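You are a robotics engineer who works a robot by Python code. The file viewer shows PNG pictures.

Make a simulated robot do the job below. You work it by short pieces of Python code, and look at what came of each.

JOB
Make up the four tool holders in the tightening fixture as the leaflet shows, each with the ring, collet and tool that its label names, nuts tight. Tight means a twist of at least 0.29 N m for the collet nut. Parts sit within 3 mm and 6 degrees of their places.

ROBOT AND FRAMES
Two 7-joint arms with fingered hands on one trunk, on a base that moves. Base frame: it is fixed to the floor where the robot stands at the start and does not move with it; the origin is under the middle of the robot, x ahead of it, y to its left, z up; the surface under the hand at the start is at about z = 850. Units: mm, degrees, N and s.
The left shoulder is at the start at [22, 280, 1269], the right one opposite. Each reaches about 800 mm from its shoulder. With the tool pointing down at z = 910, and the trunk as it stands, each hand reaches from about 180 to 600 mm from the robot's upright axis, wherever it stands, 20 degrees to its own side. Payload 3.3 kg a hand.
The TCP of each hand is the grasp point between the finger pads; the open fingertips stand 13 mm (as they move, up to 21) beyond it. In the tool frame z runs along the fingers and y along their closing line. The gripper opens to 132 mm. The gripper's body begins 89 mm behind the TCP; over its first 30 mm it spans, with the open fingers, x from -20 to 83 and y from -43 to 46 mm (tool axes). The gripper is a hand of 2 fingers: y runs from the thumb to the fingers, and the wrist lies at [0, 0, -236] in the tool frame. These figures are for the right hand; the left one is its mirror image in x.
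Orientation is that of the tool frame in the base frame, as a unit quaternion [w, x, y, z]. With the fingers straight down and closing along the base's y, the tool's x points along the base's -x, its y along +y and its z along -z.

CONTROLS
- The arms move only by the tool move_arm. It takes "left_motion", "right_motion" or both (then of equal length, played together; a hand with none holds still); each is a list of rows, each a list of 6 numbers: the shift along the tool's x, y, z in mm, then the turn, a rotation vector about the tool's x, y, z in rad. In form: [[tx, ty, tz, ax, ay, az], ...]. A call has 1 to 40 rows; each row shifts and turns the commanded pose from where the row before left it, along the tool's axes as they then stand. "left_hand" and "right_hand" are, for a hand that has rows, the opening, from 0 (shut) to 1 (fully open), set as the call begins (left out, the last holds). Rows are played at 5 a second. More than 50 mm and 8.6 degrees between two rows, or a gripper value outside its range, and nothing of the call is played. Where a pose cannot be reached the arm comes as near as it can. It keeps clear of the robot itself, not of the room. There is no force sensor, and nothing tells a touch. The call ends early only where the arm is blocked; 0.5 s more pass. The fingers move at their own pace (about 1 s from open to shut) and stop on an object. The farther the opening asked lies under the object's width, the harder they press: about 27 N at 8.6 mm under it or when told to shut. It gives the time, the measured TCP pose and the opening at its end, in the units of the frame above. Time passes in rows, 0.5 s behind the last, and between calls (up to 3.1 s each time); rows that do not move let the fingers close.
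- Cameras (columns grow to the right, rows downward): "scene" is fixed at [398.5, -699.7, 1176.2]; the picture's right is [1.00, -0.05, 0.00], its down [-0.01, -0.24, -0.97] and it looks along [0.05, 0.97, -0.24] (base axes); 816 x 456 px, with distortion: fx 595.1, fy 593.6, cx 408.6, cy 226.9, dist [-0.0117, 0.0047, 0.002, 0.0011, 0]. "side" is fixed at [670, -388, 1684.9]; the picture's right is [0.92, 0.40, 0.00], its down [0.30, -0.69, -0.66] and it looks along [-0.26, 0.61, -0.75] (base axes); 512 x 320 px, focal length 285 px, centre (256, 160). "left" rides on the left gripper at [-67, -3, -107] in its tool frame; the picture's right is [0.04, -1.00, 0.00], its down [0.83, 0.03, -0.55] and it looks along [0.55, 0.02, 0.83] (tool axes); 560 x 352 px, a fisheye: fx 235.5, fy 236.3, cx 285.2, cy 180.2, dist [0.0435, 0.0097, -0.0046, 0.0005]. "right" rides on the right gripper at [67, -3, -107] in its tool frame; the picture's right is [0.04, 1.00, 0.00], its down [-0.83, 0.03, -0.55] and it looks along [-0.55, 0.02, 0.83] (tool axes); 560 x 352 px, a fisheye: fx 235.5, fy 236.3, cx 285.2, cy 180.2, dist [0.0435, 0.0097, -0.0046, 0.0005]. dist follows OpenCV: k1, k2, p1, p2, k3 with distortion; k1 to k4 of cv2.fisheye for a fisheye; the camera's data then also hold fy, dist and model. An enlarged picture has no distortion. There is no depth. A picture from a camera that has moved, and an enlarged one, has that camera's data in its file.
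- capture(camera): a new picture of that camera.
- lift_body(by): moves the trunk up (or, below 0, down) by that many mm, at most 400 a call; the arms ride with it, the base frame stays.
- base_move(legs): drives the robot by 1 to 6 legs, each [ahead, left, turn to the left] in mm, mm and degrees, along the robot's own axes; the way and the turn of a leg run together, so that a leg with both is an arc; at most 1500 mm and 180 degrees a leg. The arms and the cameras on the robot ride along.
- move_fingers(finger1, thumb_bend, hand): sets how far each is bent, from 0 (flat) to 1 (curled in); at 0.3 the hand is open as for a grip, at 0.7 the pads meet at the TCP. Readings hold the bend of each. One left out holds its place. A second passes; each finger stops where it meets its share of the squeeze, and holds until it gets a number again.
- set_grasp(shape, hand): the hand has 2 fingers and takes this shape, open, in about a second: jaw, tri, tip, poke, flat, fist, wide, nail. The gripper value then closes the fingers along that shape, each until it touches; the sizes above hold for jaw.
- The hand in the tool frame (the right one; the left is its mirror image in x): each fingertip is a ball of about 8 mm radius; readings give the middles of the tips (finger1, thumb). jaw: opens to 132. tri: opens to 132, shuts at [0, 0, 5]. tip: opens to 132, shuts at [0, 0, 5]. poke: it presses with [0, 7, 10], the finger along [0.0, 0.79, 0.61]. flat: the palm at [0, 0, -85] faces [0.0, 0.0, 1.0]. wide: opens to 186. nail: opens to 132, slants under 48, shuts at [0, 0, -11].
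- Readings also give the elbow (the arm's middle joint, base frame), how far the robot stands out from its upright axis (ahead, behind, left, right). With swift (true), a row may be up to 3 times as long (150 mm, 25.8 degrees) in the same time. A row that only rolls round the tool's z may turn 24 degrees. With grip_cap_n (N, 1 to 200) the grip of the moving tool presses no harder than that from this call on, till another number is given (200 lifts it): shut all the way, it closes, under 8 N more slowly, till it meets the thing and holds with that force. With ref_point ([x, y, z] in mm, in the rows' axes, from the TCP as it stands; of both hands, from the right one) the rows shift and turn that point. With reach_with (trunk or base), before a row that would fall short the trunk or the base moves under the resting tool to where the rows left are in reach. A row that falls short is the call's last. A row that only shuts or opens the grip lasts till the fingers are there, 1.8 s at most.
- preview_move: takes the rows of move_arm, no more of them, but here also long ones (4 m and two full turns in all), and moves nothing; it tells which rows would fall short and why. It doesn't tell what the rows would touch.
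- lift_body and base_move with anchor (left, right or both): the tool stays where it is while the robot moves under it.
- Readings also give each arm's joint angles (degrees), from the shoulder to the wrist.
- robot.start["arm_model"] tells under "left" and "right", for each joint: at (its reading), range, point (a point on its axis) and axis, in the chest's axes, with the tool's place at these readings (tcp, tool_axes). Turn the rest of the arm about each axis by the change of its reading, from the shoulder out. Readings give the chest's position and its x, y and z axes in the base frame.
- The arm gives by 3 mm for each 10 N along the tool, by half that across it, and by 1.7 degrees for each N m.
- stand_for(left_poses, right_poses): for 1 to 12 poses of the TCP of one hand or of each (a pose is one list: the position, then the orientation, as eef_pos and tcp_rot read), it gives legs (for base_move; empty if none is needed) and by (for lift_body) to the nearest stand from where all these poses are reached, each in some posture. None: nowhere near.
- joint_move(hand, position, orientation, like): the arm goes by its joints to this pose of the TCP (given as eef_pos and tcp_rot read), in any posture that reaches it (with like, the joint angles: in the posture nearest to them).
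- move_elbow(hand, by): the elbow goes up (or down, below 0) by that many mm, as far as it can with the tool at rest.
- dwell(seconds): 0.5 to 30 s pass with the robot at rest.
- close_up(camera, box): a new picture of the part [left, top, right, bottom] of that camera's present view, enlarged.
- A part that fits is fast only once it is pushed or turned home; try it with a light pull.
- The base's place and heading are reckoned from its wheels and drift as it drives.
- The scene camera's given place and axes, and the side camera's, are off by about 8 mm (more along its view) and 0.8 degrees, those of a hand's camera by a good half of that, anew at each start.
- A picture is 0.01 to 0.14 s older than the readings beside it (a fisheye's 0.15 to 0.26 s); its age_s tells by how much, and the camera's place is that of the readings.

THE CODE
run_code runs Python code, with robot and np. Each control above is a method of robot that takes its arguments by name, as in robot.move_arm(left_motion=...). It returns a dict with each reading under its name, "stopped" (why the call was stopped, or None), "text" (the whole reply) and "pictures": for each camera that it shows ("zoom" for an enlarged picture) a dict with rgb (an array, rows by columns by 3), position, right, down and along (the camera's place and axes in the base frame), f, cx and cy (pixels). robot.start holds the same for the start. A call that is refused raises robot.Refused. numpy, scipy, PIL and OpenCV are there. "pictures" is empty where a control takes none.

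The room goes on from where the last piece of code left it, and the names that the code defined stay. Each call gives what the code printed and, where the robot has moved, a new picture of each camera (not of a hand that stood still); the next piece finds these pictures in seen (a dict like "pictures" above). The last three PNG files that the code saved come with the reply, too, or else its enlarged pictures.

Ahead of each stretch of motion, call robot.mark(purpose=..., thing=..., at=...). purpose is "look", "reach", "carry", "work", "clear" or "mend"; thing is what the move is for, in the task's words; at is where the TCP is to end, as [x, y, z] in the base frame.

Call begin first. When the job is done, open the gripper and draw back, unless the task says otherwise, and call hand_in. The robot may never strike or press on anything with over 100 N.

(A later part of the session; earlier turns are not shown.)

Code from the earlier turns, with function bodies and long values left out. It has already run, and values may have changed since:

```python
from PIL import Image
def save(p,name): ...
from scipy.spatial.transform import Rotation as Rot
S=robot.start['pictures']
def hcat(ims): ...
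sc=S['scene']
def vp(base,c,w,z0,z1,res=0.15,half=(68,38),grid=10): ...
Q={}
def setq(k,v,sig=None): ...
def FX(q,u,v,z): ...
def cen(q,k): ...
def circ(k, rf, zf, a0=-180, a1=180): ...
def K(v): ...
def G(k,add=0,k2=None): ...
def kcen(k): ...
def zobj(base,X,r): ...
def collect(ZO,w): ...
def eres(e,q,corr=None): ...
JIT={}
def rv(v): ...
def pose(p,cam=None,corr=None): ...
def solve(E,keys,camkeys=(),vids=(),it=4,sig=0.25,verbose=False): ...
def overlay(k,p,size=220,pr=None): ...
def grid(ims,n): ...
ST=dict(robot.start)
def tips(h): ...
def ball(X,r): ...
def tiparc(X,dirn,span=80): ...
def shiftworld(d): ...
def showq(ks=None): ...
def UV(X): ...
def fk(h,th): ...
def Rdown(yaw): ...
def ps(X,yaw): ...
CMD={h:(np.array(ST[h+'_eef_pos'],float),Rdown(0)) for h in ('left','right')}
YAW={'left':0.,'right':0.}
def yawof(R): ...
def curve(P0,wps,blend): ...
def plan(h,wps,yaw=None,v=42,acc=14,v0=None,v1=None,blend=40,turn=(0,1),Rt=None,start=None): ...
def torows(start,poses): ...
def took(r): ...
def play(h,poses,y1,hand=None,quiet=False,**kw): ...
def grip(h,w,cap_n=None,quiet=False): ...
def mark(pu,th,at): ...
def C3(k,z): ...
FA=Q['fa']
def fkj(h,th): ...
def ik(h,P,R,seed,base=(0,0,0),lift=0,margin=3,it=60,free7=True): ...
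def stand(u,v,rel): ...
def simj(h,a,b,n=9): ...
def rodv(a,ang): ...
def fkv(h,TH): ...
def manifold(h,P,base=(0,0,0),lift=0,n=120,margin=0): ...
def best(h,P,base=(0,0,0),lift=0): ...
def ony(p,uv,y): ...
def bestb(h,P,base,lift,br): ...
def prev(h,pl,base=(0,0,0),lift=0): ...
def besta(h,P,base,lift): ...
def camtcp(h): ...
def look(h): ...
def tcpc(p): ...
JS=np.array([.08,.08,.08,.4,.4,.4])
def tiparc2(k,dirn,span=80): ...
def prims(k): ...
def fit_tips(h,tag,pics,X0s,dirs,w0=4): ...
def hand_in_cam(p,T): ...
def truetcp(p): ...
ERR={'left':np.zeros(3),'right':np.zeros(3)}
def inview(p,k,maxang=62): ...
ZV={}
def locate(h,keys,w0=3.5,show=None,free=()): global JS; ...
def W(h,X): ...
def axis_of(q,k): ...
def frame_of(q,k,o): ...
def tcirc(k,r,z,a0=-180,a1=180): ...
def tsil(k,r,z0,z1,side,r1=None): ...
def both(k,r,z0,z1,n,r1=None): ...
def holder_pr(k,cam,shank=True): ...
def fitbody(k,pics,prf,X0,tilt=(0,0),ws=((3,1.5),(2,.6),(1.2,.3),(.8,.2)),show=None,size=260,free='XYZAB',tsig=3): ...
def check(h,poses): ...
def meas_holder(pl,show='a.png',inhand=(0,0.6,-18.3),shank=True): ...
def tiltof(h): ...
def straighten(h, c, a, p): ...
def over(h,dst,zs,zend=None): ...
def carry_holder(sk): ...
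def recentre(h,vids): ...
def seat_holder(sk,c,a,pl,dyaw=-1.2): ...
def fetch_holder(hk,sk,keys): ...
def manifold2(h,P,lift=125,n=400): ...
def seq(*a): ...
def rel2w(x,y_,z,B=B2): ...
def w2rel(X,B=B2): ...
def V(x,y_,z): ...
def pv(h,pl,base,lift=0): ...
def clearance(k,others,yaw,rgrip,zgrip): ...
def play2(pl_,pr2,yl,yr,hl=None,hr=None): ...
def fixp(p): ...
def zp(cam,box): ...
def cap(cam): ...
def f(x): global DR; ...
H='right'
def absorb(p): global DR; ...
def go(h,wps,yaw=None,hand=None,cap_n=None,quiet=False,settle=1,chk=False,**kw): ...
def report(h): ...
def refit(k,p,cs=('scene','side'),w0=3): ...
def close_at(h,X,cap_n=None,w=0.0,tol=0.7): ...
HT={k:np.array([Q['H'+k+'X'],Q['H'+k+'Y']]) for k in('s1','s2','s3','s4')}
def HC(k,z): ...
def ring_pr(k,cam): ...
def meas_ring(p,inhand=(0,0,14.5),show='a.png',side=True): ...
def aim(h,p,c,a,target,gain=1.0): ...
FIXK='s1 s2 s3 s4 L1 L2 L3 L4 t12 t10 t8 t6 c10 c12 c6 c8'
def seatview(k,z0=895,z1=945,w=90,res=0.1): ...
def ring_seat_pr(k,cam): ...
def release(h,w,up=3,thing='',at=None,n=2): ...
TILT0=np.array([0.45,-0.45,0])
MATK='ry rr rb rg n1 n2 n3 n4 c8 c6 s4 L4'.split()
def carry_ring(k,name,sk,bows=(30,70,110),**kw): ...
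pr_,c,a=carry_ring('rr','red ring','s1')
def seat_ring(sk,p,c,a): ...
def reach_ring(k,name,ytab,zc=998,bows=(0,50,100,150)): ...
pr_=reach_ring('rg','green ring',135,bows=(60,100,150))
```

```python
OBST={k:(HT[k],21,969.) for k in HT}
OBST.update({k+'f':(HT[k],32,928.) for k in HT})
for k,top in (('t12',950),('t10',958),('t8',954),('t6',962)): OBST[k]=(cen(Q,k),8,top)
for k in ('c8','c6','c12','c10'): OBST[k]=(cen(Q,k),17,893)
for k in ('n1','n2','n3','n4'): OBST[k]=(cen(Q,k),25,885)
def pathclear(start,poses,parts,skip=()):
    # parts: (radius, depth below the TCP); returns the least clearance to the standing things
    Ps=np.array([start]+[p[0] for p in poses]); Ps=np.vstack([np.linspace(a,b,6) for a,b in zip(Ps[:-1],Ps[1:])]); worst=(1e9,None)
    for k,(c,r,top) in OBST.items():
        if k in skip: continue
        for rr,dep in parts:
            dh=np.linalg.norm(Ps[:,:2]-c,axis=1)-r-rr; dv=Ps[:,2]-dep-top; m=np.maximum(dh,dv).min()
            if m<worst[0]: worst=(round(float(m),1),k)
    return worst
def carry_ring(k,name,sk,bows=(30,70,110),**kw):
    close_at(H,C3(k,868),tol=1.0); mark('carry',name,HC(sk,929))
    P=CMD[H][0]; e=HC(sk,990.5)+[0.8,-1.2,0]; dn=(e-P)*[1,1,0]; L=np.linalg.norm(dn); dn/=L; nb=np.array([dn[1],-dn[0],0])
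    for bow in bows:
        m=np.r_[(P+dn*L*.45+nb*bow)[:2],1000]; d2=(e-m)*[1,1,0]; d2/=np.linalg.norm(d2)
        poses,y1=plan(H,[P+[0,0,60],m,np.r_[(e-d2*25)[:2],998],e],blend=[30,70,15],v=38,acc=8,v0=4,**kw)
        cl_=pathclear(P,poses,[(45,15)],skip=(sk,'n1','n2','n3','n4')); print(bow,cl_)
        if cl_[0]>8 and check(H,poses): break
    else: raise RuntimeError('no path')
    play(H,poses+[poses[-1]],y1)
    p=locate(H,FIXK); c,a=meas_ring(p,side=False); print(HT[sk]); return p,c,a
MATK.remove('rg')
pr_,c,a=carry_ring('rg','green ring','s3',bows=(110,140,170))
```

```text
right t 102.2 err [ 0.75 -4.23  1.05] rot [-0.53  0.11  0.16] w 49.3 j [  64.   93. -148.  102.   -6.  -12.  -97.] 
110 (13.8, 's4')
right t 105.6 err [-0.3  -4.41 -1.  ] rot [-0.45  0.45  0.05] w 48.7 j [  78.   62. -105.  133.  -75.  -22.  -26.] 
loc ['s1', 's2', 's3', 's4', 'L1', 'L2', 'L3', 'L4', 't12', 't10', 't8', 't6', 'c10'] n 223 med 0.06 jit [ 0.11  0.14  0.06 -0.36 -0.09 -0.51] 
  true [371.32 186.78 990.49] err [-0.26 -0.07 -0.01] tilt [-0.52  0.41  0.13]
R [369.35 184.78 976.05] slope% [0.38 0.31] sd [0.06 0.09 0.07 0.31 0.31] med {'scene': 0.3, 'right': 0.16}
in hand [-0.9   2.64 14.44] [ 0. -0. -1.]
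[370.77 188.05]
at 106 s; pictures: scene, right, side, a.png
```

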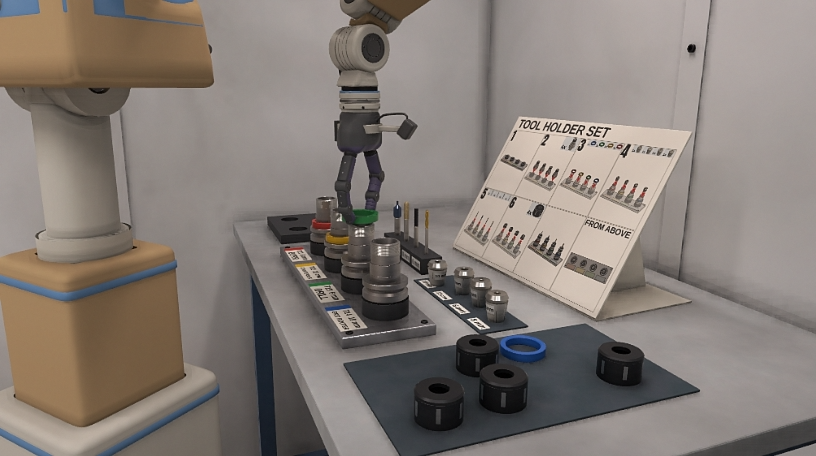

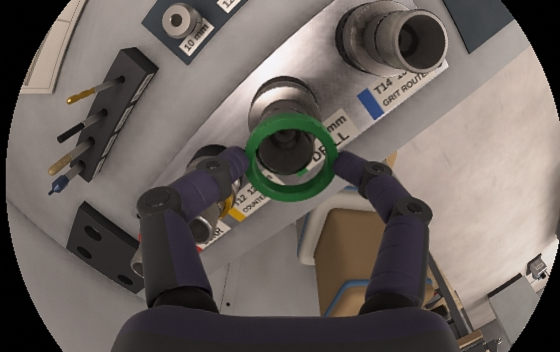

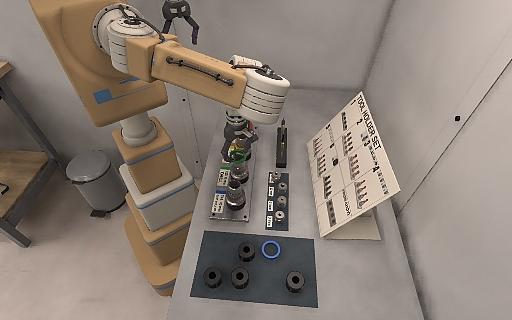

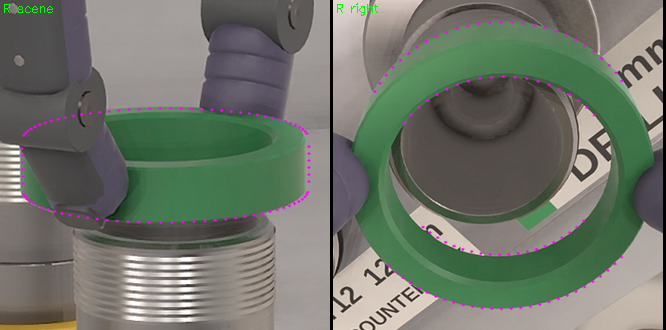

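```python
pr_=seat_ring('s3',pr_,c,a); im1=np.array(Image.open('a.png'))
assert abs(truetcp(pr_)[0][2]-929)<2 and abs(Q['RZ']-916)<1.5
release(H,0.53,4,'green ring')
pr_=reach_ring('rb','blue ring',150,bows=(30,60,100))
save(hcat([im1,np.array(Image.open('a.png'))[:,-205:]]),'a.png')
```

```text
[ 0.11 -0.13  0.  ] [  1.39   3.24 -60.04]
right t 108.6 err [ 0.54 -4.37  3.24] rot [-0.5   0.33  0.16] w 48.8 j [  70.   58. -110.  122.  -63.  -28.  -37.] 
loc ['s1', 's2', 's3', 's4', 'L1', 'L2', 'L3', 'L4', 't12', 't10', 't8', 't6', 'c10'] n 203 med 0.1 jit [-0.01  0.05 -0.05 -1.46 -0.29  0.21] 
  true [371.87 190.44 928.94] err [-0.69 -0.05  3.48] tilt [-0.57  0.29  0.2 ]
R [370.77 188.05 915.01] slope% [0. 0.] sd [0.11] med {'scene': 0.43, 'right': 0.71}
right t 113.0 err [-0.63 -5.73 -0.  ] rot [-0.27 -0.03 -0.32] w 70.1 j [  56.   83. -119.   78.  -27.    6. -110.] 
loc ['n1', 'n2', 'n3', 'c8', 'c6'] n 124 med 0.06 jit [ 0.01  0.09  0.04 -1.53 -0.41  0.76] 
  true [574.56 -23.98 868.77] err [-0.84 -1.49  0.47] tilt [-0.39  0.13 -0.23]
[575.47 -22.52] off [ 0.59 -1.61  0.78]
at 113 s; pictures: scene, right, side, a.png
```

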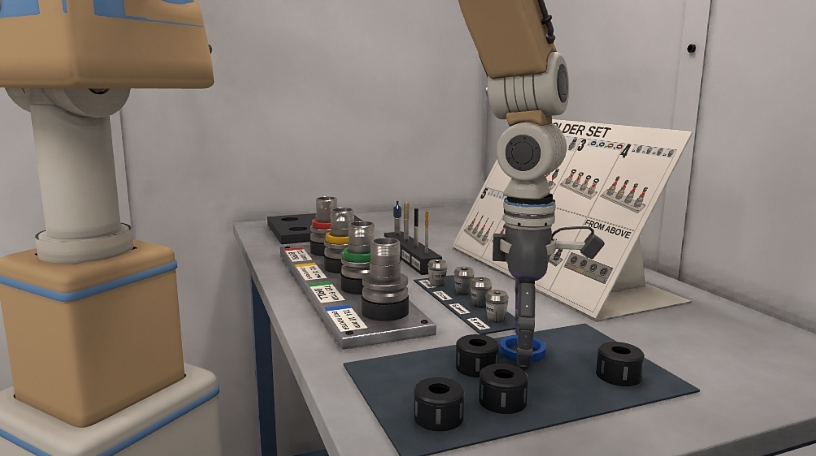

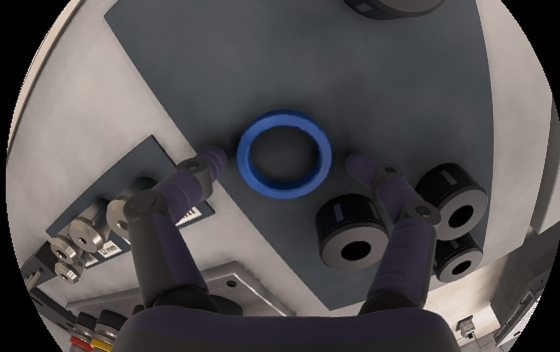

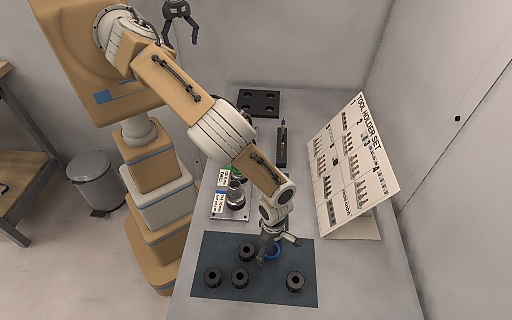

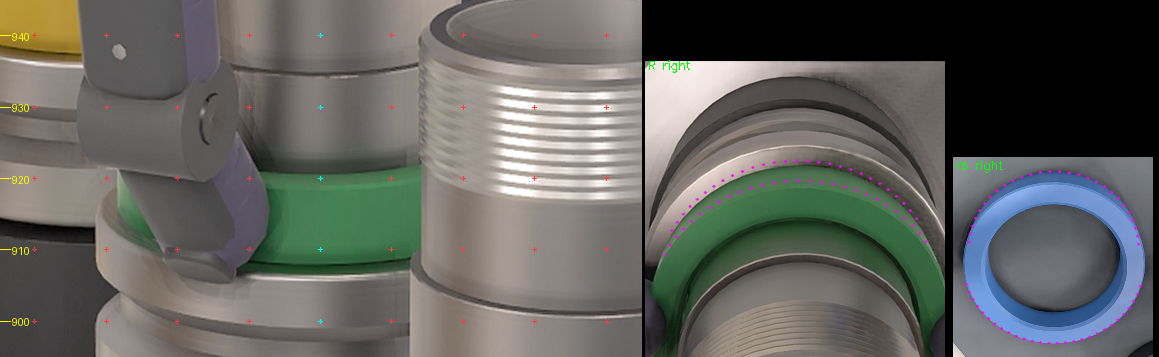

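```python
MATK.remove('rb')
pr_,c,a=carry_ring('rb','blue ring','s4',bows=(30,60,90))
save(hcat([seatview(k,900,935,70,.15) for k in ('s1','s2','s3')]),'b.png')
```

```text
right t 114.7 err [ 1.28 -5.41  0.57] rot [-0.27 -0.03 -0.32] w 50.0 j [  56.   83. -119.   78.  -27.    6. -110.] 
30 (32.3, 'c8')
right t 117.5 err [ 0.23 -4.39  0.3 ] rot [-0.25  0.2   0.15] w 49.5 j [ 66.  90. -98. 137. -66. -24. -68.] 
loc ['s1', 's2', 's3', 's4', 'L1', 'L2', 'L3', 'L4', 't12', 't10', 't8', 't6', 'c10', 'c12'] n 126 med 0.47 jit [-0.06  0.01 -0.09 -0.84 -2.34 -1.81] 
  true [407.5   81.16 991.39] err [ 0.65 -1.59  0.89] tilt [-0.29  0.4   0.3 ]
R [406.16  80.47 976.31] slope% [-0.03  0.8 ] sd [0.06 0.12 0.06 0.29 0.29] med {'scene': 0.19, 'right': 0.25}
in hand [-1.19  0.97 15.07] [-0.   -0.01 -1.  ]
[406.05  83.95]
at 118 s; pictures: scene, right, side, a.png, b.png
```

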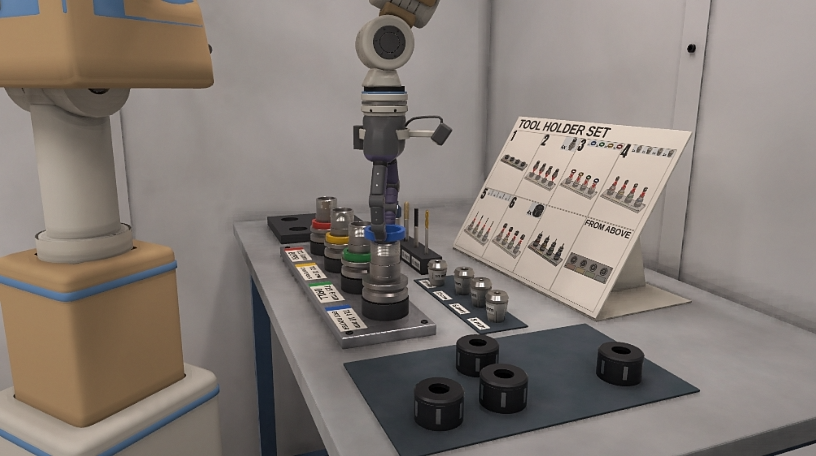

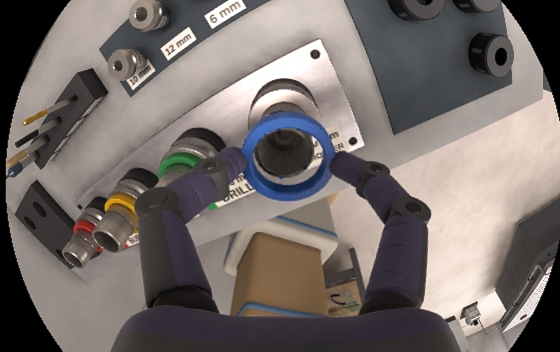

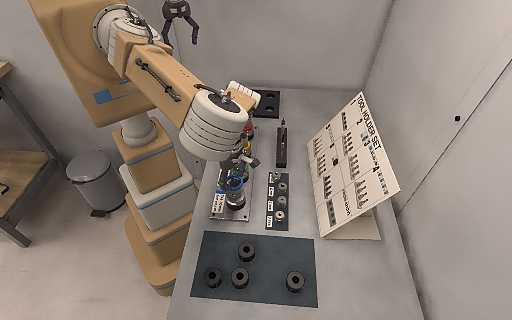

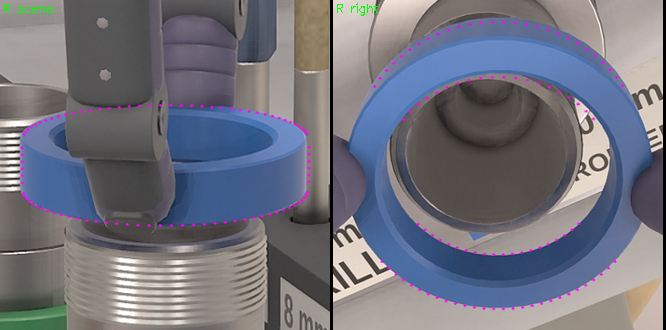

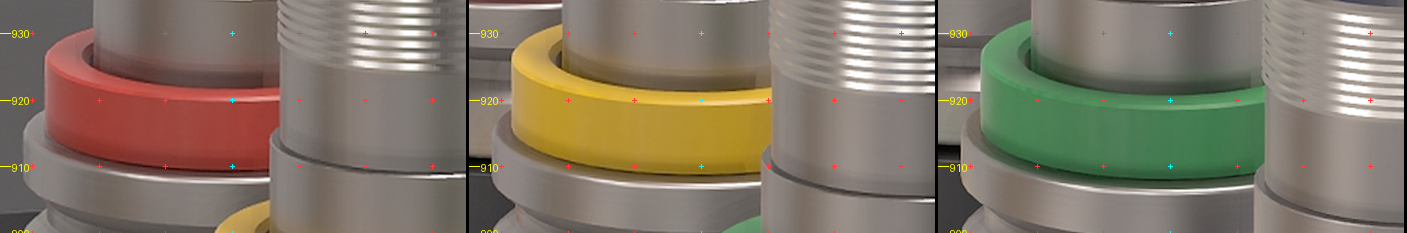

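```python
setq('su0',37.5);setq('su1',-66.5);setq('sv',218);setq('sr',4.6,.5);setq('sz',868.5,1.5)
_cen0=cen
def cen(q,k):
    if k[0]=='w': i=int(k[1]); return FX(q,q['su0'] if i<2 else q['su1'],q['sv']*(1 if i%2==0 else -1),0.)[:2]
    if k[0]=='K': return HT['s'+k[1]]
    return _cen0(q,k)
_kcen0=kcen
def kcen(k):
    if k[0]=='w': return np.r_[cen(Q,k),868],14
    if k[0]=='K': return np.r_[cen(Q,k),969],28
    return _kcen0(k)
_prims2=prims
def prims(k):
    if k[0]=='w': return [(circ(k,G('sr'),G('zp',.3),-70,70),7),(circ(k,G('sr',-.3),G('sz'),110,250),7)]
    if k[0]=='K': return [(circ(k,K(16.4),K(969.05)),20)]
    if k[0]=='s': return _prims2(k)[1:]
    return _prims2(k)
Zw=[(k,zobj(S[c],*kcen(k))) for c in('scene','side') for k in('w0','w1','w2','w3') if (c,k) not in(('scene','w0'),('side','w0'))]
for w,sg in ((3,1.5),(1.5,.5),(1,.25)): solve(collect(Zw,w),['su0','su1','sv','sr','sz'],sig=sg,verbose=True)
showq(['su0','su1','sv','sr','sz'])
recentre('right',[v for v in JIT if v.startswith('right')][-10:-1])
def fingermask(p,X):
    # True where the point X is hidden by the hand's own fingers or body (rough capsules)
    h=p['cam']; P,R=truetcp(p); o,_=pose(p); hid=np.zeros(len(X),bool); wy=abs(ST[h+'_fingertips'][0][1]-ST[h+'_fingertips'][1][1])/2
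    d=X-o; D=np.linalg.norm(d,axis=1); d=d/D[:,None]
    for s_ in(1,-1):
        pts=np.array([[0,wy,5],[0,wy+10,-20],[0,wy*.6+30,-50],[0,22,-100]])*[1,s_,1]
        for a_,b_ in zip(pts[:-1],pts[1:]):
            for t in np.linspace(0,1,6):
                c_=P+R@(a_+(b_-a_)*t)-o; al=d@c_; hid|=(np.sqrt(np.maximum(c_@c_-al**2,0))<13)&(al<D)
    return hid
def cylmask(p,X,own):
    o,_=pose(p); hid=np.zeros(len(X),bool)
    for sk,c_ in HT.items():
        for r,z0,z1 in ((20.5,916,969),(31,891,915)):
            if own=='K'+sk[1] or own==sk: continue
            for z in np.linspace(z0,z1,5):
                t=(z-o[2])/(X[:,2]-o[2]); Y_=o[:2]+t[:,None]*(X[:,:2]-o[:2]); hid|=(t>0)&(t<1)&(np.linalg.norm(Y_-c_,axis=1)<r+1.5)
    return hid
HELD=[0]
def collect2(Z,w):
    E=[]
    for e in collect(Z,w):
        p=e['p']; o,_=pose(p); X=e['g'](Q,o,e['t']); keep=~fingermask(p,X)&~cylmask(p,X,e['k'])
        if HELD[0]:
            P,R=truetcp(p); d=X-o; d/=np.linalg.norm(d,axis=1)[:,None]; c_=P+R@[0,0,10]-o; keep&=np.sqrt(np.maximum(c_@c_-(d@c_)**2,0))>HELD[0]
        for a_ in('t','n','m'): e[a_]=e[a_][keep]
        if len(e['t'])>1: E.append(e)
    return E
def locate(h,keys,w0=3.5,show=None,held=0):
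    global JS
    HELD[0]=held; p=look(h); Z=[(k,zobj(p,*kcen(k))) for k in keys.split() if inview(p,k)]; Z=[z for z in Z if z[1] is not None]
    JS0=JS; JS=np.array([.2,.2,.2,3,3,3.]); bestr=None
    for tr,j0 in enumerate(([0,0,0],[2,0,0],[-2,0,0],[0,2.5,0],[0,-2.5,0],[0,0,3],[0,0,-3])):
        JIT[p['vid']]=np.r_[0,.1,0,j0].astype(float)
        for w,sg in ((w0,1.5),(2,.6),(1.2,.3),(.8,.2)):
            E=collect2(Z,w); solve(E,[],(),[p['vid']],it=3,sig=sg)
        r=np.concatenate([eres(e,Q) for e in E]); sc_=(abs(r)<.25).sum()
        if bestr is None or sc_>bestr[0]: bestr=(sc_,JIT[p['vid']].copy(),E,r)
        if np.median(abs(r))<.11 and len(r)>60: break
    JS=JS0; _,JIT[p['vid']],E,r=bestr; ZV[p['vid']]=(Z,E); P,R=truetcp(p); ERR[h]=P-CMD[h][0]
    print('loc tries',tr+1,'n',len(r),'med',np.median(abs(r)).round(2),'jit',JIT[p['vid']],'true',P,'err',ERR[h],'tilt',Rot.from_matrix(R@CMD[h][1].T).as_rotvec(degrees=True))
    if show: save(grid([overlay(k,z,130) for k,z in Z],10),show)
    return p
FIXK='s1 s2 s3 s4 L1 L2 L3 L4 t12 t10 t8 t6 c10 c12 c6 c8 w0 w1 w2 w3 K1 K2 K3 K4 n1 n2 n3'
pr_=locate(H,FIXK,show='b.png',held=32); c,a=meas_ring(pr_,side=False); print(HT['s4'])
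```

```text
Traceback (most recent call last):
  File "code70", line 20, in <module>
    for w,sg in ((3,1.5),(1.5,.5),(1,.25)): solve(collect(Zw,w),['su0','su1','sv','sr','sz'],sig=sg,verbose=True)
                                                  ~~~~~~~^^^^^^
  File "code10", line 106, in collect
    e=edges(p,g,n,w); e['k']=k
  File "code10", line 81, in edges
    q=q or Q; o,R=pose(p); t=np.linspace(0,1,n); X=g(q,o,t); uv=proj(p,X); uv2=proj(p,g(q,o,t+1e-3))
                  ~~~~^^^
  File "code11", line 16, in pose
    c=CORR[cam or p['cam']] if corr is None else corr
                  ~^^^^^^^
TypeError: 'NoneType' object is not subscriptable
at 118 s; pictures: 780_zoom.png, 781_zoom.png, 782_zoom.png
```

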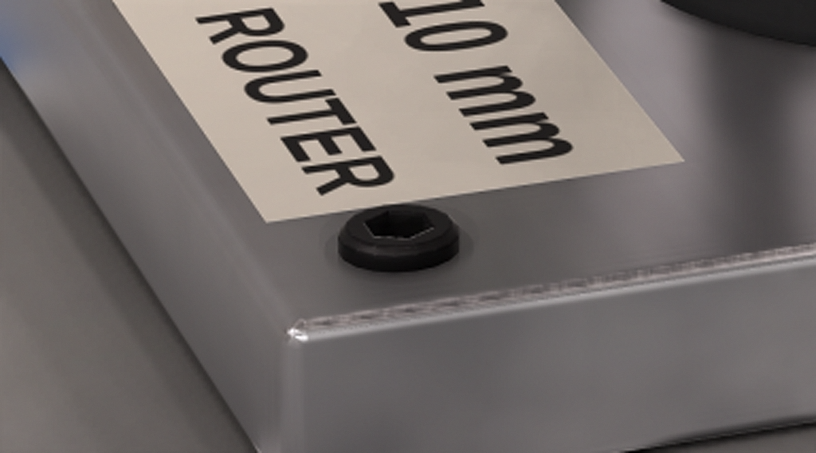

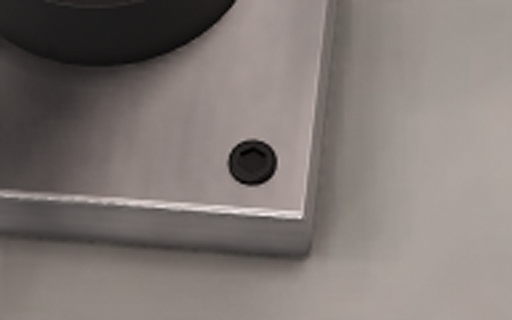

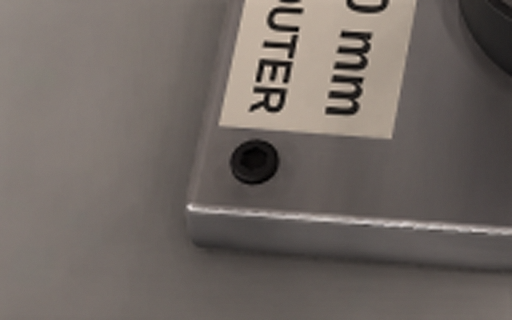

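```python
Zw=[z for z in Zw if z[1] is not None]
for w,sg in ((3,1.5),(1.5,.5),(1,.25)): solve(collect(Zw,w),['su0','su1','sv','sr','sz'],sig=sg,verbose=True)
showq(['su0','su1','sv','sr','sz'])
recentre('right',[v for v in JIT if v.startswith('right')][-10:-1])
def fingermask(p,X):
    h=p['cam']; P,R=truetcp(p); o,_=pose(p); hid=np.zeros(len(X),bool); wy=abs(ST[h+'_fingertips'][0][1]-ST[h+'_fingertips'][1][1])/2
    d=X-o; D=np.linalg.norm(d,axis=1); d=d/D[:,None]
    for s_ in(1,-1):
        pts=np.array([[0,wy,5],[0,wy+10,-20],[0,wy*.6+30,-50],[0,22,-100]])*[1,s_,1]
        for a_,b_ in zip(pts[:-1],pts[1:]):
            for t in np.linspace(0,1,6):
                c_=P+R@(a_+(b_-a_)*t)-o; al=d@c_; hid|=(np.sqrt(np.maximum(c_@c_-al**2,0))<13)&(al<D)
    return hid
def cylmask(p,X,own):
    o,_=pose(p); hid=np.zeros(len(X),bool)
    for sk,c_ in HT.items():
        for r,z0,z1 in ((20.5,916,969),(31,891,915)):
            if own=='K'+sk[1] or own==sk: continue
            for z in np.linspace(z0,z1,5):
                t=(z-o[2])/(X[:,2]-o[2]); Y_=o[:2]+t[:,None]*(X[:,:2]-o[:2]); hid|=(t>0)&(t<1)&(np.linalg.norm(Y_-c_,axis=1)<r+1.5)
    return hid
HELD=[0]
def collect2(Z,w):
    E=[]
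    for e in collect(Z,w):
        p=e['p']; o,_=pose(p); X=e['g'](Q,o,e['t']); keep=~fingermask(p,X)&~cylmask(p,X,e['k'])
        if HELD[0]:
            P,R=truetcp(p); d=X-o; d/=np.linalg.norm(d,axis=1)[:,None]; c_=P+R@[0,0,10]-o; keep&=np.sqrt(np.maximum(c_@c_-(d@c_)**2,0))>HELD[0]
        for a_ in('t','n','m'): e[a_]=e[a_][keep]
        if len(e['t'])>1: E.append(e)
    return E
def locate(h,keys,w0=3.5,show=None,held=0):
    global JS
    HELD[0]=held; p=look(h); Z=[(k,zobj(p,*kcen(k))) for k in keys.split() if inview(p,k)]; Z=[z for z in Z if z[1] is not None]
    JS0=JS; JS=np.array([.2,.2,.2,3,3,3.]); bestr=None
    for tr,j0 in enumerate(([0,0,0],[2,0,0],[-2,0,0],[0,2.5,0],[0,-2.5,0],[0,0,3],[0,0,-3])):
        JIT[p['vid']]=np.r_[0,.1,0,j0].astype(float)
        for w,sg in ((w0,1.5),(2,.6),(1.2,.3),(.8,.2)):
            E=collect2(Z,w); solve(E,[],(),[p['vid']],it=3,sig=sg)
        r=np.concatenate([eres(e,Q) for e in E]); sc_=(abs(r)<.25).sum()
        if bestr is None or sc_>bestr[0]: bestr=(sc_,JIT[p['vid']].copy(),E,r)
        if np.median(abs(r))<.11 and len(r)>60: break
    JS=JS0; _,JIT[p['vid']],E,r=bestr; ZV[p['vid']]=(Z,E); P,R=truetcp(p); ERR[h]=P-CMD[h][0]
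    print('loc tries',tr+1,'n',len(r),'med',np.median(abs(r)).round(2),'jit',JIT[p['vid']],'true',P,'err',ERR[h],'tilt',Rot.from_matrix(R@CMD[h][1].T).as_rotvec(degrees=True))
    if show: save(grid([overlay(k,z,130) for k,z in Z],10),show)
    return p
FIXK='s1 s2 s3 s4 L1 L2 L3 L4 t12 t10 t8 t6 c10 c12 c6 c8 w0 w1 w2 w3 K1 K2 K3 K4 n1 n2 n3'
pr_=locate(H,FIXK,show='b.png',held=32); c,a=meas_ring(pr_,side=False); print(HT['s4'])
```

```text
n 70 median 0.283
n 70 median 0.124
n 70 median 0.126
{'su0': 36.96, 'su1': -67.08, 'sv': 218.06, 'sr': 5.08, 'sz': 867.6}
loc tries 1 n 288 med 0.09 jit [ 0.12  0.1   0.06 -0.82 -2.65 -2.47] true [409.14  82.14 991.15] err [ 2.29 -0.61  0.65] tilt [-0.47  0.25  0.23]
R [408.25  81.29 976.19] slope% [1.86 0.66] sd [0.06 0.09 0.08 0.42 0.33] med {'scene': 0.37, 'right': 0.18}
in hand [-0.76  1.01 14.96] [ 0.02 -0.01 -1.  ]
[406.05  83.95]
at 118 s; pictures: b.png, a.png
```

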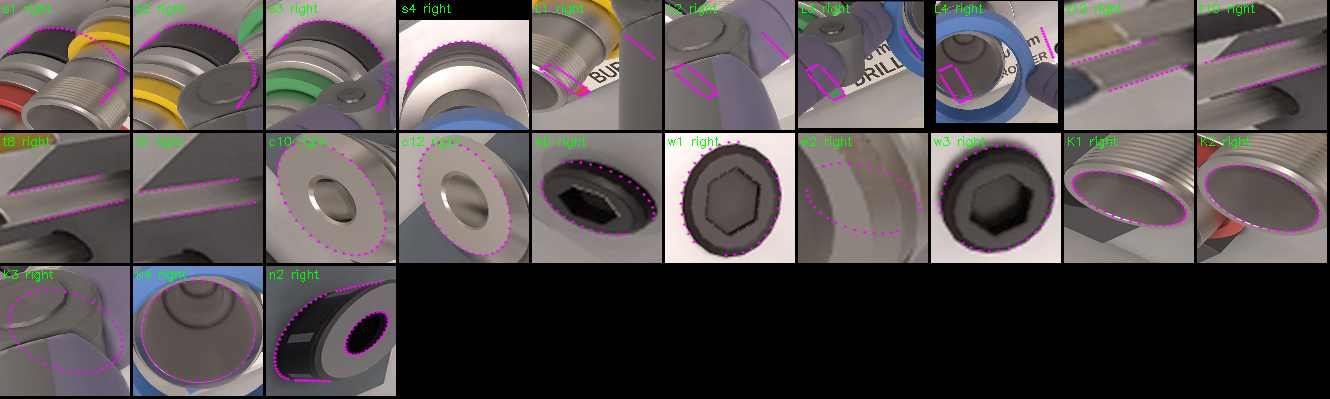

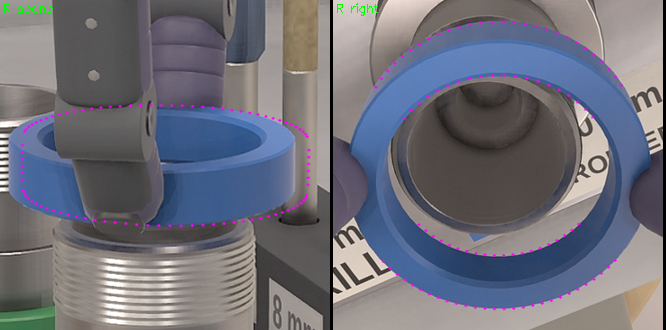

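```python
def rest(t=0.5):
    r=robot.dwell(seconds=t); took(r)
rest(); report(H)
pr_=locate(H,FIXK,held=32); c,a=meas_ring(pr_,side=False); print(HT['s4'])
```

```text
right t 118.0 err [ 0.54 -4.29  0.4 ] rot [-0.14  0.07  0.15] w 49.5 j [ 66.  90. -98. 137. -66. -24. -68.] 
loc tries 1 n 290 med 0.09 jit [ 0.03  0.08  0.07 -0.97 -0.55  0.08] true [406.27  82.98 990.35] err [-0.58  0.23 -0.15] tilt [-0.41  0.39  0.23]
R [405.85  82.15 976.22] slope% [ 0.77 -0.3 ] sd [0.05 0.08 0.06 0.27 0.28] med {'scene': 0.07, 'right': 0.14}
in hand [-0.27  0.91 14.13] [ 0.01  0.   -1.  ]
[406.05  83.95]
at 118 s; pictures: scene, side, a.png
```

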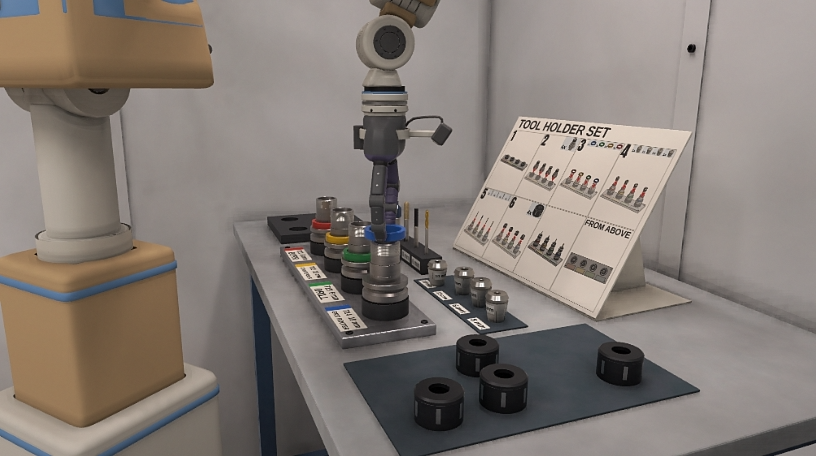

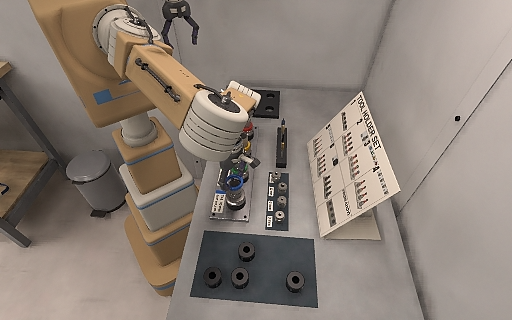

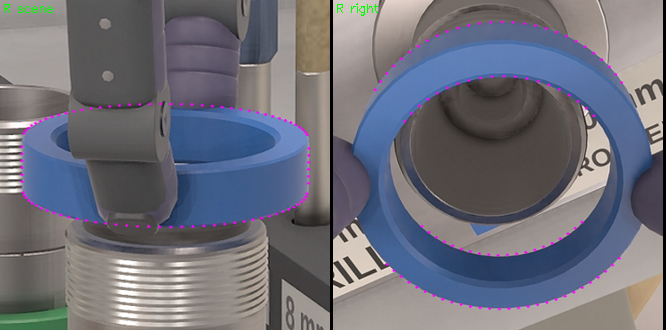

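```python
pr_=seat_ring('s4',pr_,c,a)
for k in ('c8','c6','c12','c10'):
    print(k,{a_:round(clearance(k,[o for o in ('c8','c6','c12','c10','t6') if o!=k],FA+a_,22,884)) for a_ in range(60,240,15)})
save(vp(sc,cen(Q,'c8'),50,848,900,0.07,(34,19),5),'b.png')
```

```text
[-0.1  -0.27  0.  ] [  0.13   1.82 -60.22]
right t 120.9 err [ 1.42 -4.82  3.52] rot [-0.19  0.01  0.26] w 49.3 j [  56.   83. -104.  126.  -50.  -30.  -78.] 
loc tries 1 n 176 med 0.08 jit [-0.08  0.05  0.04 -1.07 -0.24 -0.07] true [406.6   84.86 929.26] err [ 0.02 -0.11  3.99] tilt [-0.33  0.07  0.24]
R [406.05  83.95 914.6 ] slope% [0. 0.] sd [0.1] med {'scene': 0.27, 'right': 0.18}
c8 {60: 29, 75: 37, 90: 38, 105: 31, 120: 22, 135: 13, 150: 5, 165: 0, 180: 0, 195: 4, 210: 12, 225: 21}
c6 {60: 25, 75: 33, 90: 38, 105: 31, 120: 22, 135: 13, 150: 5, 165: 0, 180: -2, 195: 1, 210: 7, 225: 16}
c12 {60: 10, 75: 19, 90: 27, 105: 32, 120: 24, 135: 16, 150: 7, 165: 1, 180: -2, 195: -2, 210: -2, 225: 2}
c10 {60: 10, 75: 19, 90: 27, 105: 35, 120: 36, 135: 29, 150: 20, 165: 11, 180: 3, 195: -2, 210: -2, 225: 2}
at 121 s; pictures: scene, right, side, a.png, b.png
```

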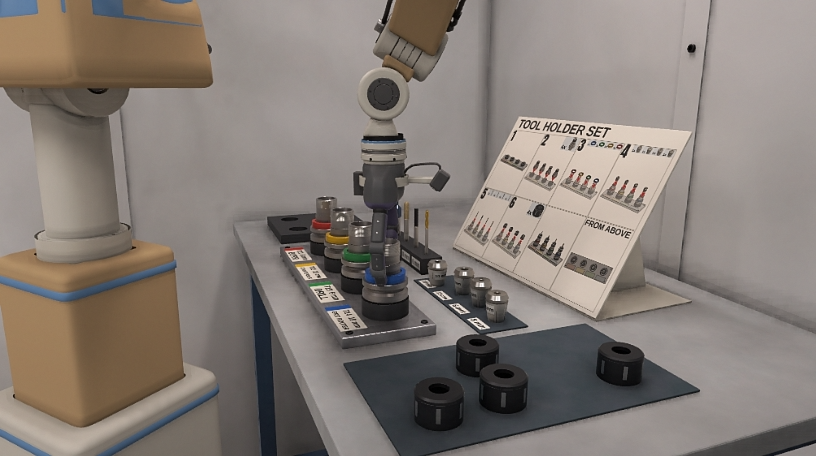

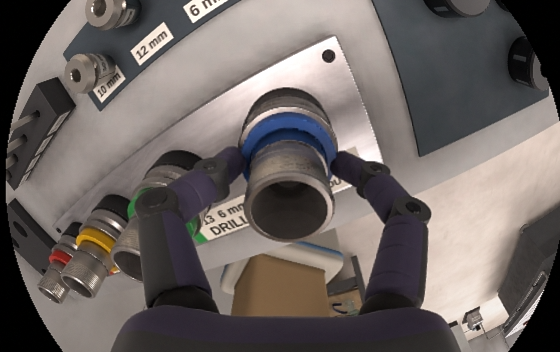

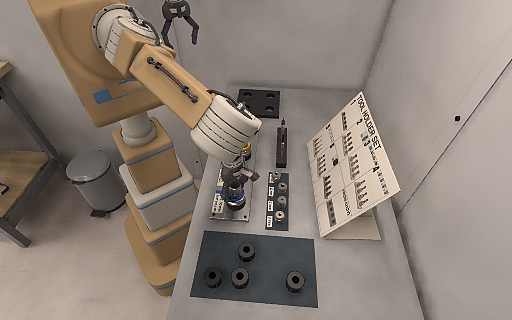

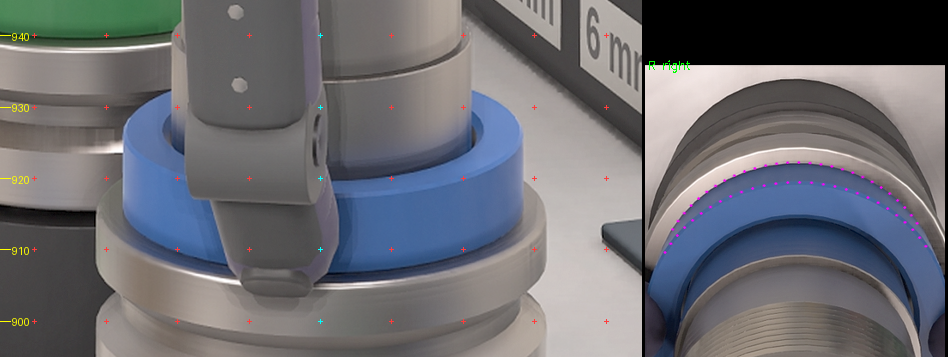

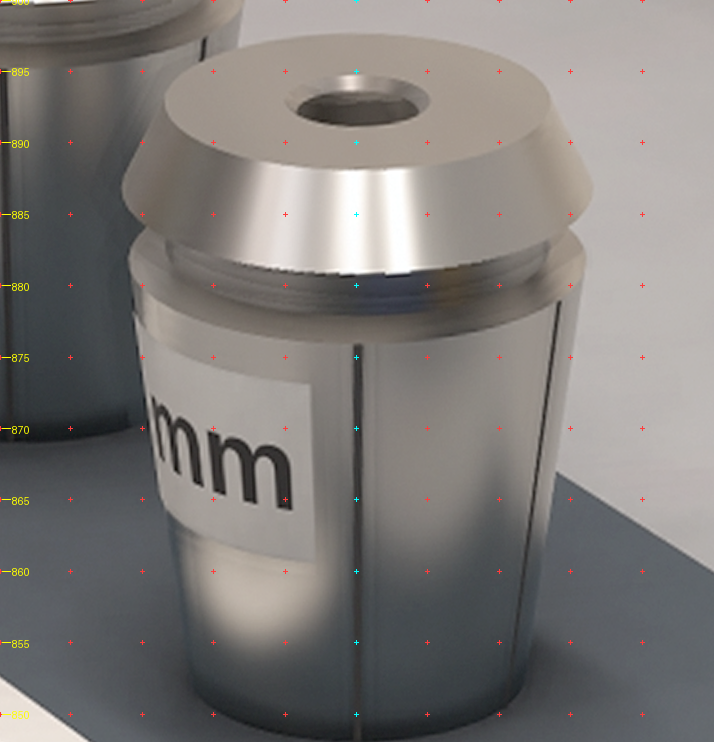

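```python
SET=3
def reach(k,name,zg,ytab,zc,keys,bows=(0,40,80,120),zin=60,skip=(),hand=None,parts=((48,13),),off=(0,0,0),frac=.65):
    dst=C3(k,zg)+np.array(off); P=CMD[H][0]; dn=(dst-P)*[1,1,0]; L=np.linalg.norm(dn); dn/=L; nb=np.array([-dn[1],dn[0],0])
    if nb@rv([0,0,57])@[1,0,0]<0: nb=-nb
    mark('reach',name,C3(k,zg))
    for bow in bows:
        poses,y1=plan(H,[np.r_[P[:2],zc],np.r_[(P+dn*L*frac+nb*bow)[:2],max(zc,zg+zin)],np.r_[dst[:2],zg+zin],dst],yaw=FA+ytab,Rt=TILT0,blend=[20,70,30],turn=(.15,.8),v1=2.5,acc=11)
        far=[p for p in poses if np.linalg.norm(p[0][:2]-P[:2])>15 and np.linalg.norm(p[0][:2]-dst[:2])>15]
        cl_=pathclear(far[0][0],far,parts,skip=(k,)+tuple(skip)); print('bow',bow,cl_)
        if cl_[0]>5 and check(H,poses): break
    else: raise RuntimeError('no path')
    play(H,poses+[poses[-1]]*SET,y1,hand)
    return locate(H,' '.join(x for x in keys.split() if x!=k),w0=4)
save(hcat([vp(sc,cen(Q,k),34,884,900,0.1,(34,19),5) for k in ('c10','c12','c6','c8')]),'b.png')
release(H,0.53,4,'blue ring')
ALLK=FIXK+' n4'
pr_=reach('c8','8 mm collet',889.5,105,998,ALLK,hand=0.38,off=(0.7,.7,-.5))
Zr=refit('c8',pr_); P,R=truetcp(pr_); print(cen(Q,'c8'),'off',R.T@(C3('c8',889.4)-P))
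save(hcat([overlay(k_,p_,200) for k_,p_ in Zr]+[vp(sc,cen(Q,'c8'),100,850,920,0.2)]),'a.png')
```

```text
bow 0 (13.2, 's4')
right t 124.7 err [ 0.62 -5.45  0.5 ] rot [-0.56  0.25  0.12] w 50.7 j [  58.   76. -103.   84.  -46.   -3.  -58.] 
loc tries 1 n 132 med 0.05 jit [-0.    0.17  0.07  1.39  1.31  0.81] true [563.75  83.69 888.79] err [ 0.28 -0.72 -0.21] tilt [-0.6   0.48  0.06]
[562.66  83.72] off [-0.63  0.89 -0.61]
at 125 s; pictures: scene, right, side, b.png, a.png
```

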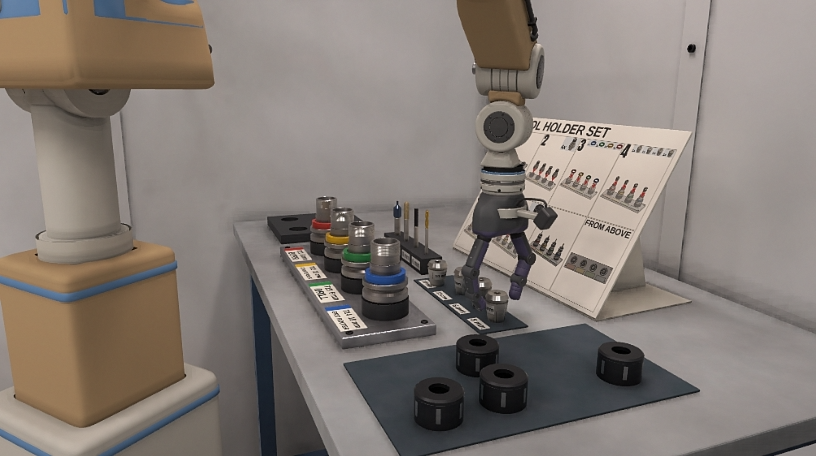

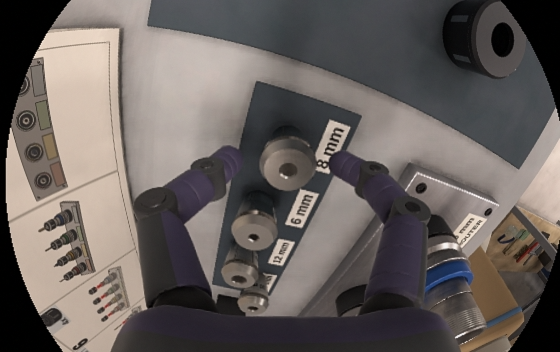

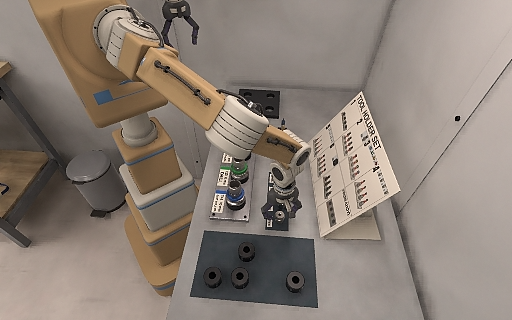

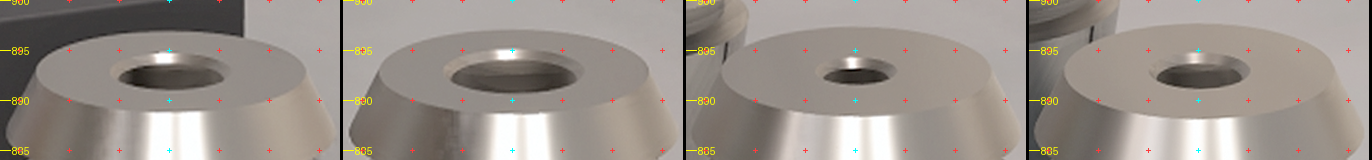

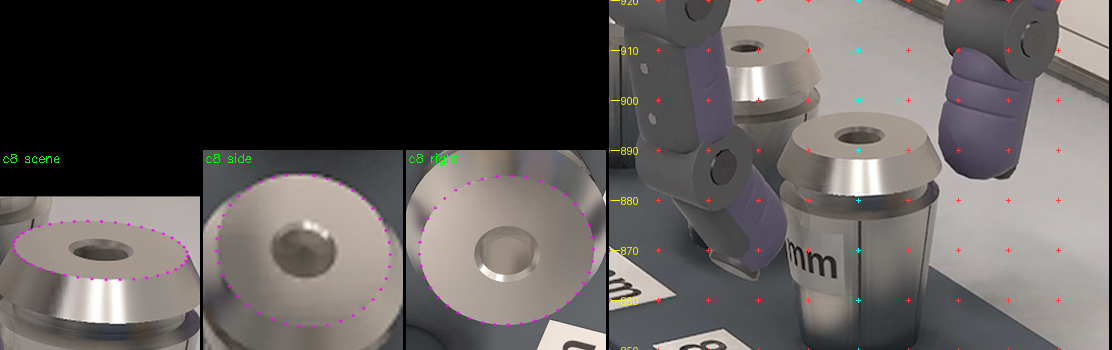

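```python
def collet_pr(k,cam):
    # origin: middle of the top face
    if cam in('left','right'): return [(tcirc(k,13.5,0),24),(tcirc(k,16.45,-6.2,-50,50),10)]
    return [(tcirc(k,13.5,0),20),(tcirc(k,11.7,-40,-75,75),12)]+both(k,12.2,-37,-20,7,r1=14.7)
def meas_collet(p,inhand=(0,0,-3.5),show='a.png'):
    Pt,Rt=truetcp(p); X0=Pt+Rt@np.array(inhand); pics=[zobj(sc,X0-[0,0,22],40),zobj(p,X0,30)]
    c,a,ims=fitbody('C',pics,collet_pr,X0,size=280,tsig=5); print('in hand',Rt.T@(c-Pt),Rt.T@a,'bottom',c-40*a); save(hcat(ims),show); return c,a
def carry(name,e,zend,dep,rad,bows,zc,zup,skip=(),frac=.45,last=25,yaw=None,dry=False,v=36):
    P=CMD[H][0]; dn=(e-P)*[1,1,0]; L=np.linalg.norm(dn); dn/=L; nb=np.array([-dn[1],dn[0],0])
    if nb@rv([0,0,57])@[1,0,0]<0: nb=-nb
    for bow in bows:
        m=np.r_[(P+dn*L*frac+nb*bow)[:2],zc]; d2=(e-m)*[1,1,0]; d2/=np.linalg.norm(d2)
        poses,y1=plan(H,[P+[0,0,zup],m,np.r_[(e-d2*last)[:2],zc],e],blend=[25,60,12],v=v,acc=7,v0=3,v1=2.5,yaw=yaw,turn=(.25,.85))
        far=[p for p in poses if np.linalg.norm(p[0][:2]-P[:2])>6]
        cl_=pathclear(far[0][0],far,[(rad,dep),(42,13)],skip=skip); print('bow',bow,cl_)
        if cl_[0]>2.5 and check(H,poses): break
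    else: raise RuntimeError('no path')
    if dry: return
    mark('carry',name,np.r_[e[:2],zend]); play(H,poses+[poses[-1]]*SET,y1)
def rm(k):
    global FIXK,ALLK
    OBST.pop(k,None); FIXK=' '.join(x for x in FIXK.split() if x!=k); ALLK=' '.join(x for x in ALLK.split() if x!=k)
close_at(H,C3('c8',889.4),tol=1.5); rm('c8')
carry('8 mm collet',HC('s1',1010.5)+[.4,-.8,0],982,37,17,(30,0,60),1020,70)
pr_=locate(H,ALLK,held=20); c,a=meas_collet(pr_); print(HT['s1'])
```

```text
right t 127.0 err [ 0.12 -5.25  0.8 ] rot [-0.56  0.25  0.12] w 27.7 j [  58.   76. -102.   84.  -46.   -4.  -58.] 
bow 30 (4.5, 's1')
right t 131.7 err [ 0.62 -3.68 -1.9 ] rot [-0.51  0.09  0.02] w 27.6 j [  90.   18. -109.   97.  -71.   -3.   13.] 
loc tries 1 n 106 med 0.05 jit [-0.04  0.02 -0.01  1.11  2.84  1.36] true [ 298.58  397.54 1008.95] err [-1.36  1.38 -1.55] tilt [-0.42  0.19  0.05]
C [ 296.72  397.6  1014.63] slope% [-2.82  0.21] sd [0.06 0.08 0.08 0.32 0.79] med {'scene': 0.1, 'right': 0.04}
in hand [-1.08  1.49 -5.69] [-0.02  0.02 -1.  ] bottom [297.85 397.52 974.65]
[299.55 396.96]
at 132 s; pictures: scene, right, side, a.png
```

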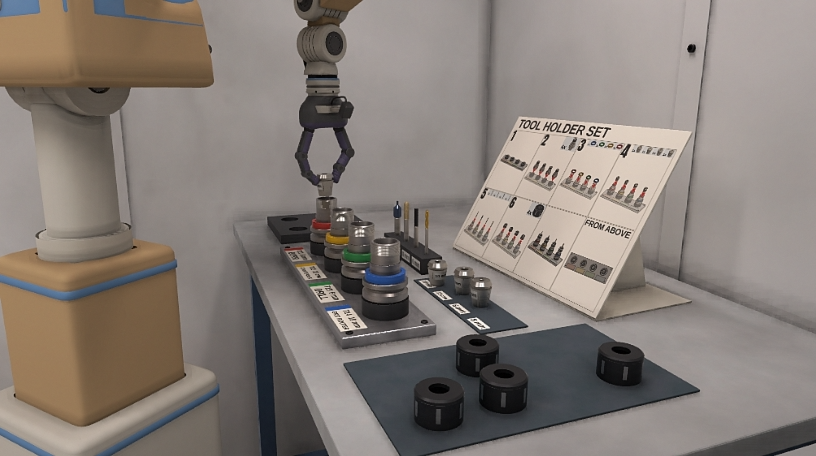

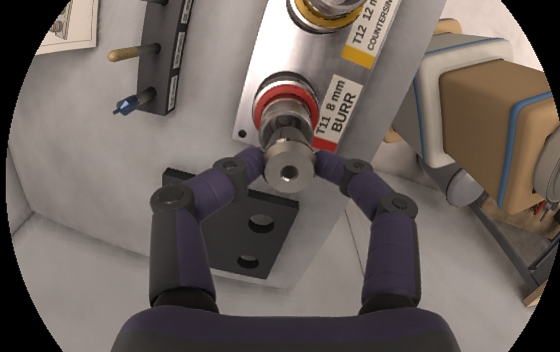

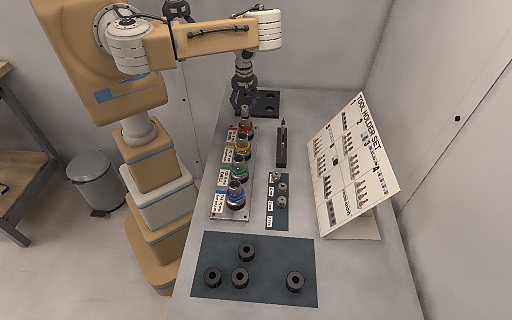

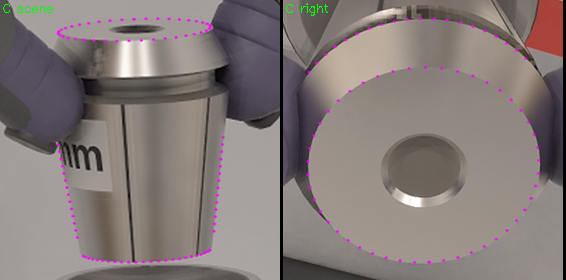

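```python
def seat_collet(sk,p,c,a,name):
    Pt,_=truetcp(p); w=0.7*np.degrees(np.cross(a,[0,0,1.])); m=c-a*20; m2=Pt+rv(w)@(m-Pt); d=np.r_[HT[sk]-m2[:2],981.8-Pt[2]]; print(w,d); P=CMD[H][0]
    go(H,[P+[d[0],d[1],-7],P+d],Rt=tiltof(H)+w,turn=(0,.3),v=8,acc=3,v1=1.5,blend=4,settle=SET)
    p=locate(H,ALLK,held=20); Pt,Rt=truetcp(p); X0=HC(sk,Pt[2]+5)
    c,a,ims=fitbody('C',[zobj(sc,X0-[0,0,8],35),zobj(p,X0,30)],lambda k,cam:[(tcirc(k,13.5,0),24)],X0,size=260)
    assert np.linalg.norm(c[:2]-HT[sk])<2.5
    mark('clear',name,Pt); P,R=CMD[H]; play(H,[(P,R)]*3,YAW[H],0.38,quiet=True)
    return ims
def seated_collet(sk,z0=980):
    p=locate(H,ALLK,held=0); X0=HC(sk,z0)
    c,a,ims=fitbody('C'+sk,[zobj(sc,X0-[0,0,5],35),zobj(p,X0,30)],lambda k,cam:[(tcirc(k,13.5,0),24)],X0,size=260,ws=((4,2),(2,.6),(1.2,.3),(.8,.2)))
    return ims
ims=seat_collet('s1',pr_,c,a,'8 mm collet'); ims+=seated_collet('s1')
save(hcat(ims+[vp(sc,HT['s1'],60,960,992,0.12,(34,19),5)]),'a.png')
```

```text
[ 0.09  1.13 -0.  ] [  2.55  -0.63 -27.15]
right t 133.6 err [ 0.47 -3.97 -1.75] rot [-0.52 -0.17  0.02] w 27.6 j [  86.   18. -111.   93.  -68.   -4.    9.] 
loc tries 1 n 84 med 0.07 jit [-0.1  -0.    0.01  1.89  1.58  0.86] true [301.79 396.15 981.76] err [-0.71  0.61 -1.6 ] tilt [-0.55 -0.03  0.11]
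C [299.98 396.12 987.68] slope% [0.66 0.1 ] sd [0.08 0.1  0.1  0.74 0.69] med {'scene': 0.03, 'right': 0.02}
loc tries 1 n 93 med 0.08 jit [-0.13  0.05  0.05  1.67  1.2   1.16] true [301.91 396.1  980.94] err [-0.58  0.57 -2.41] tilt [-0.53 -0.    0.08]
Cs1 [299.58 396.59 979.9 ] slope% [0.14 0.53] sd [0.08 0.1  0.1  0.76 0.86] med {'scene': 0.06, 'right': 0.03}
at 135 s; pictures: scene, right, side, a.png
```

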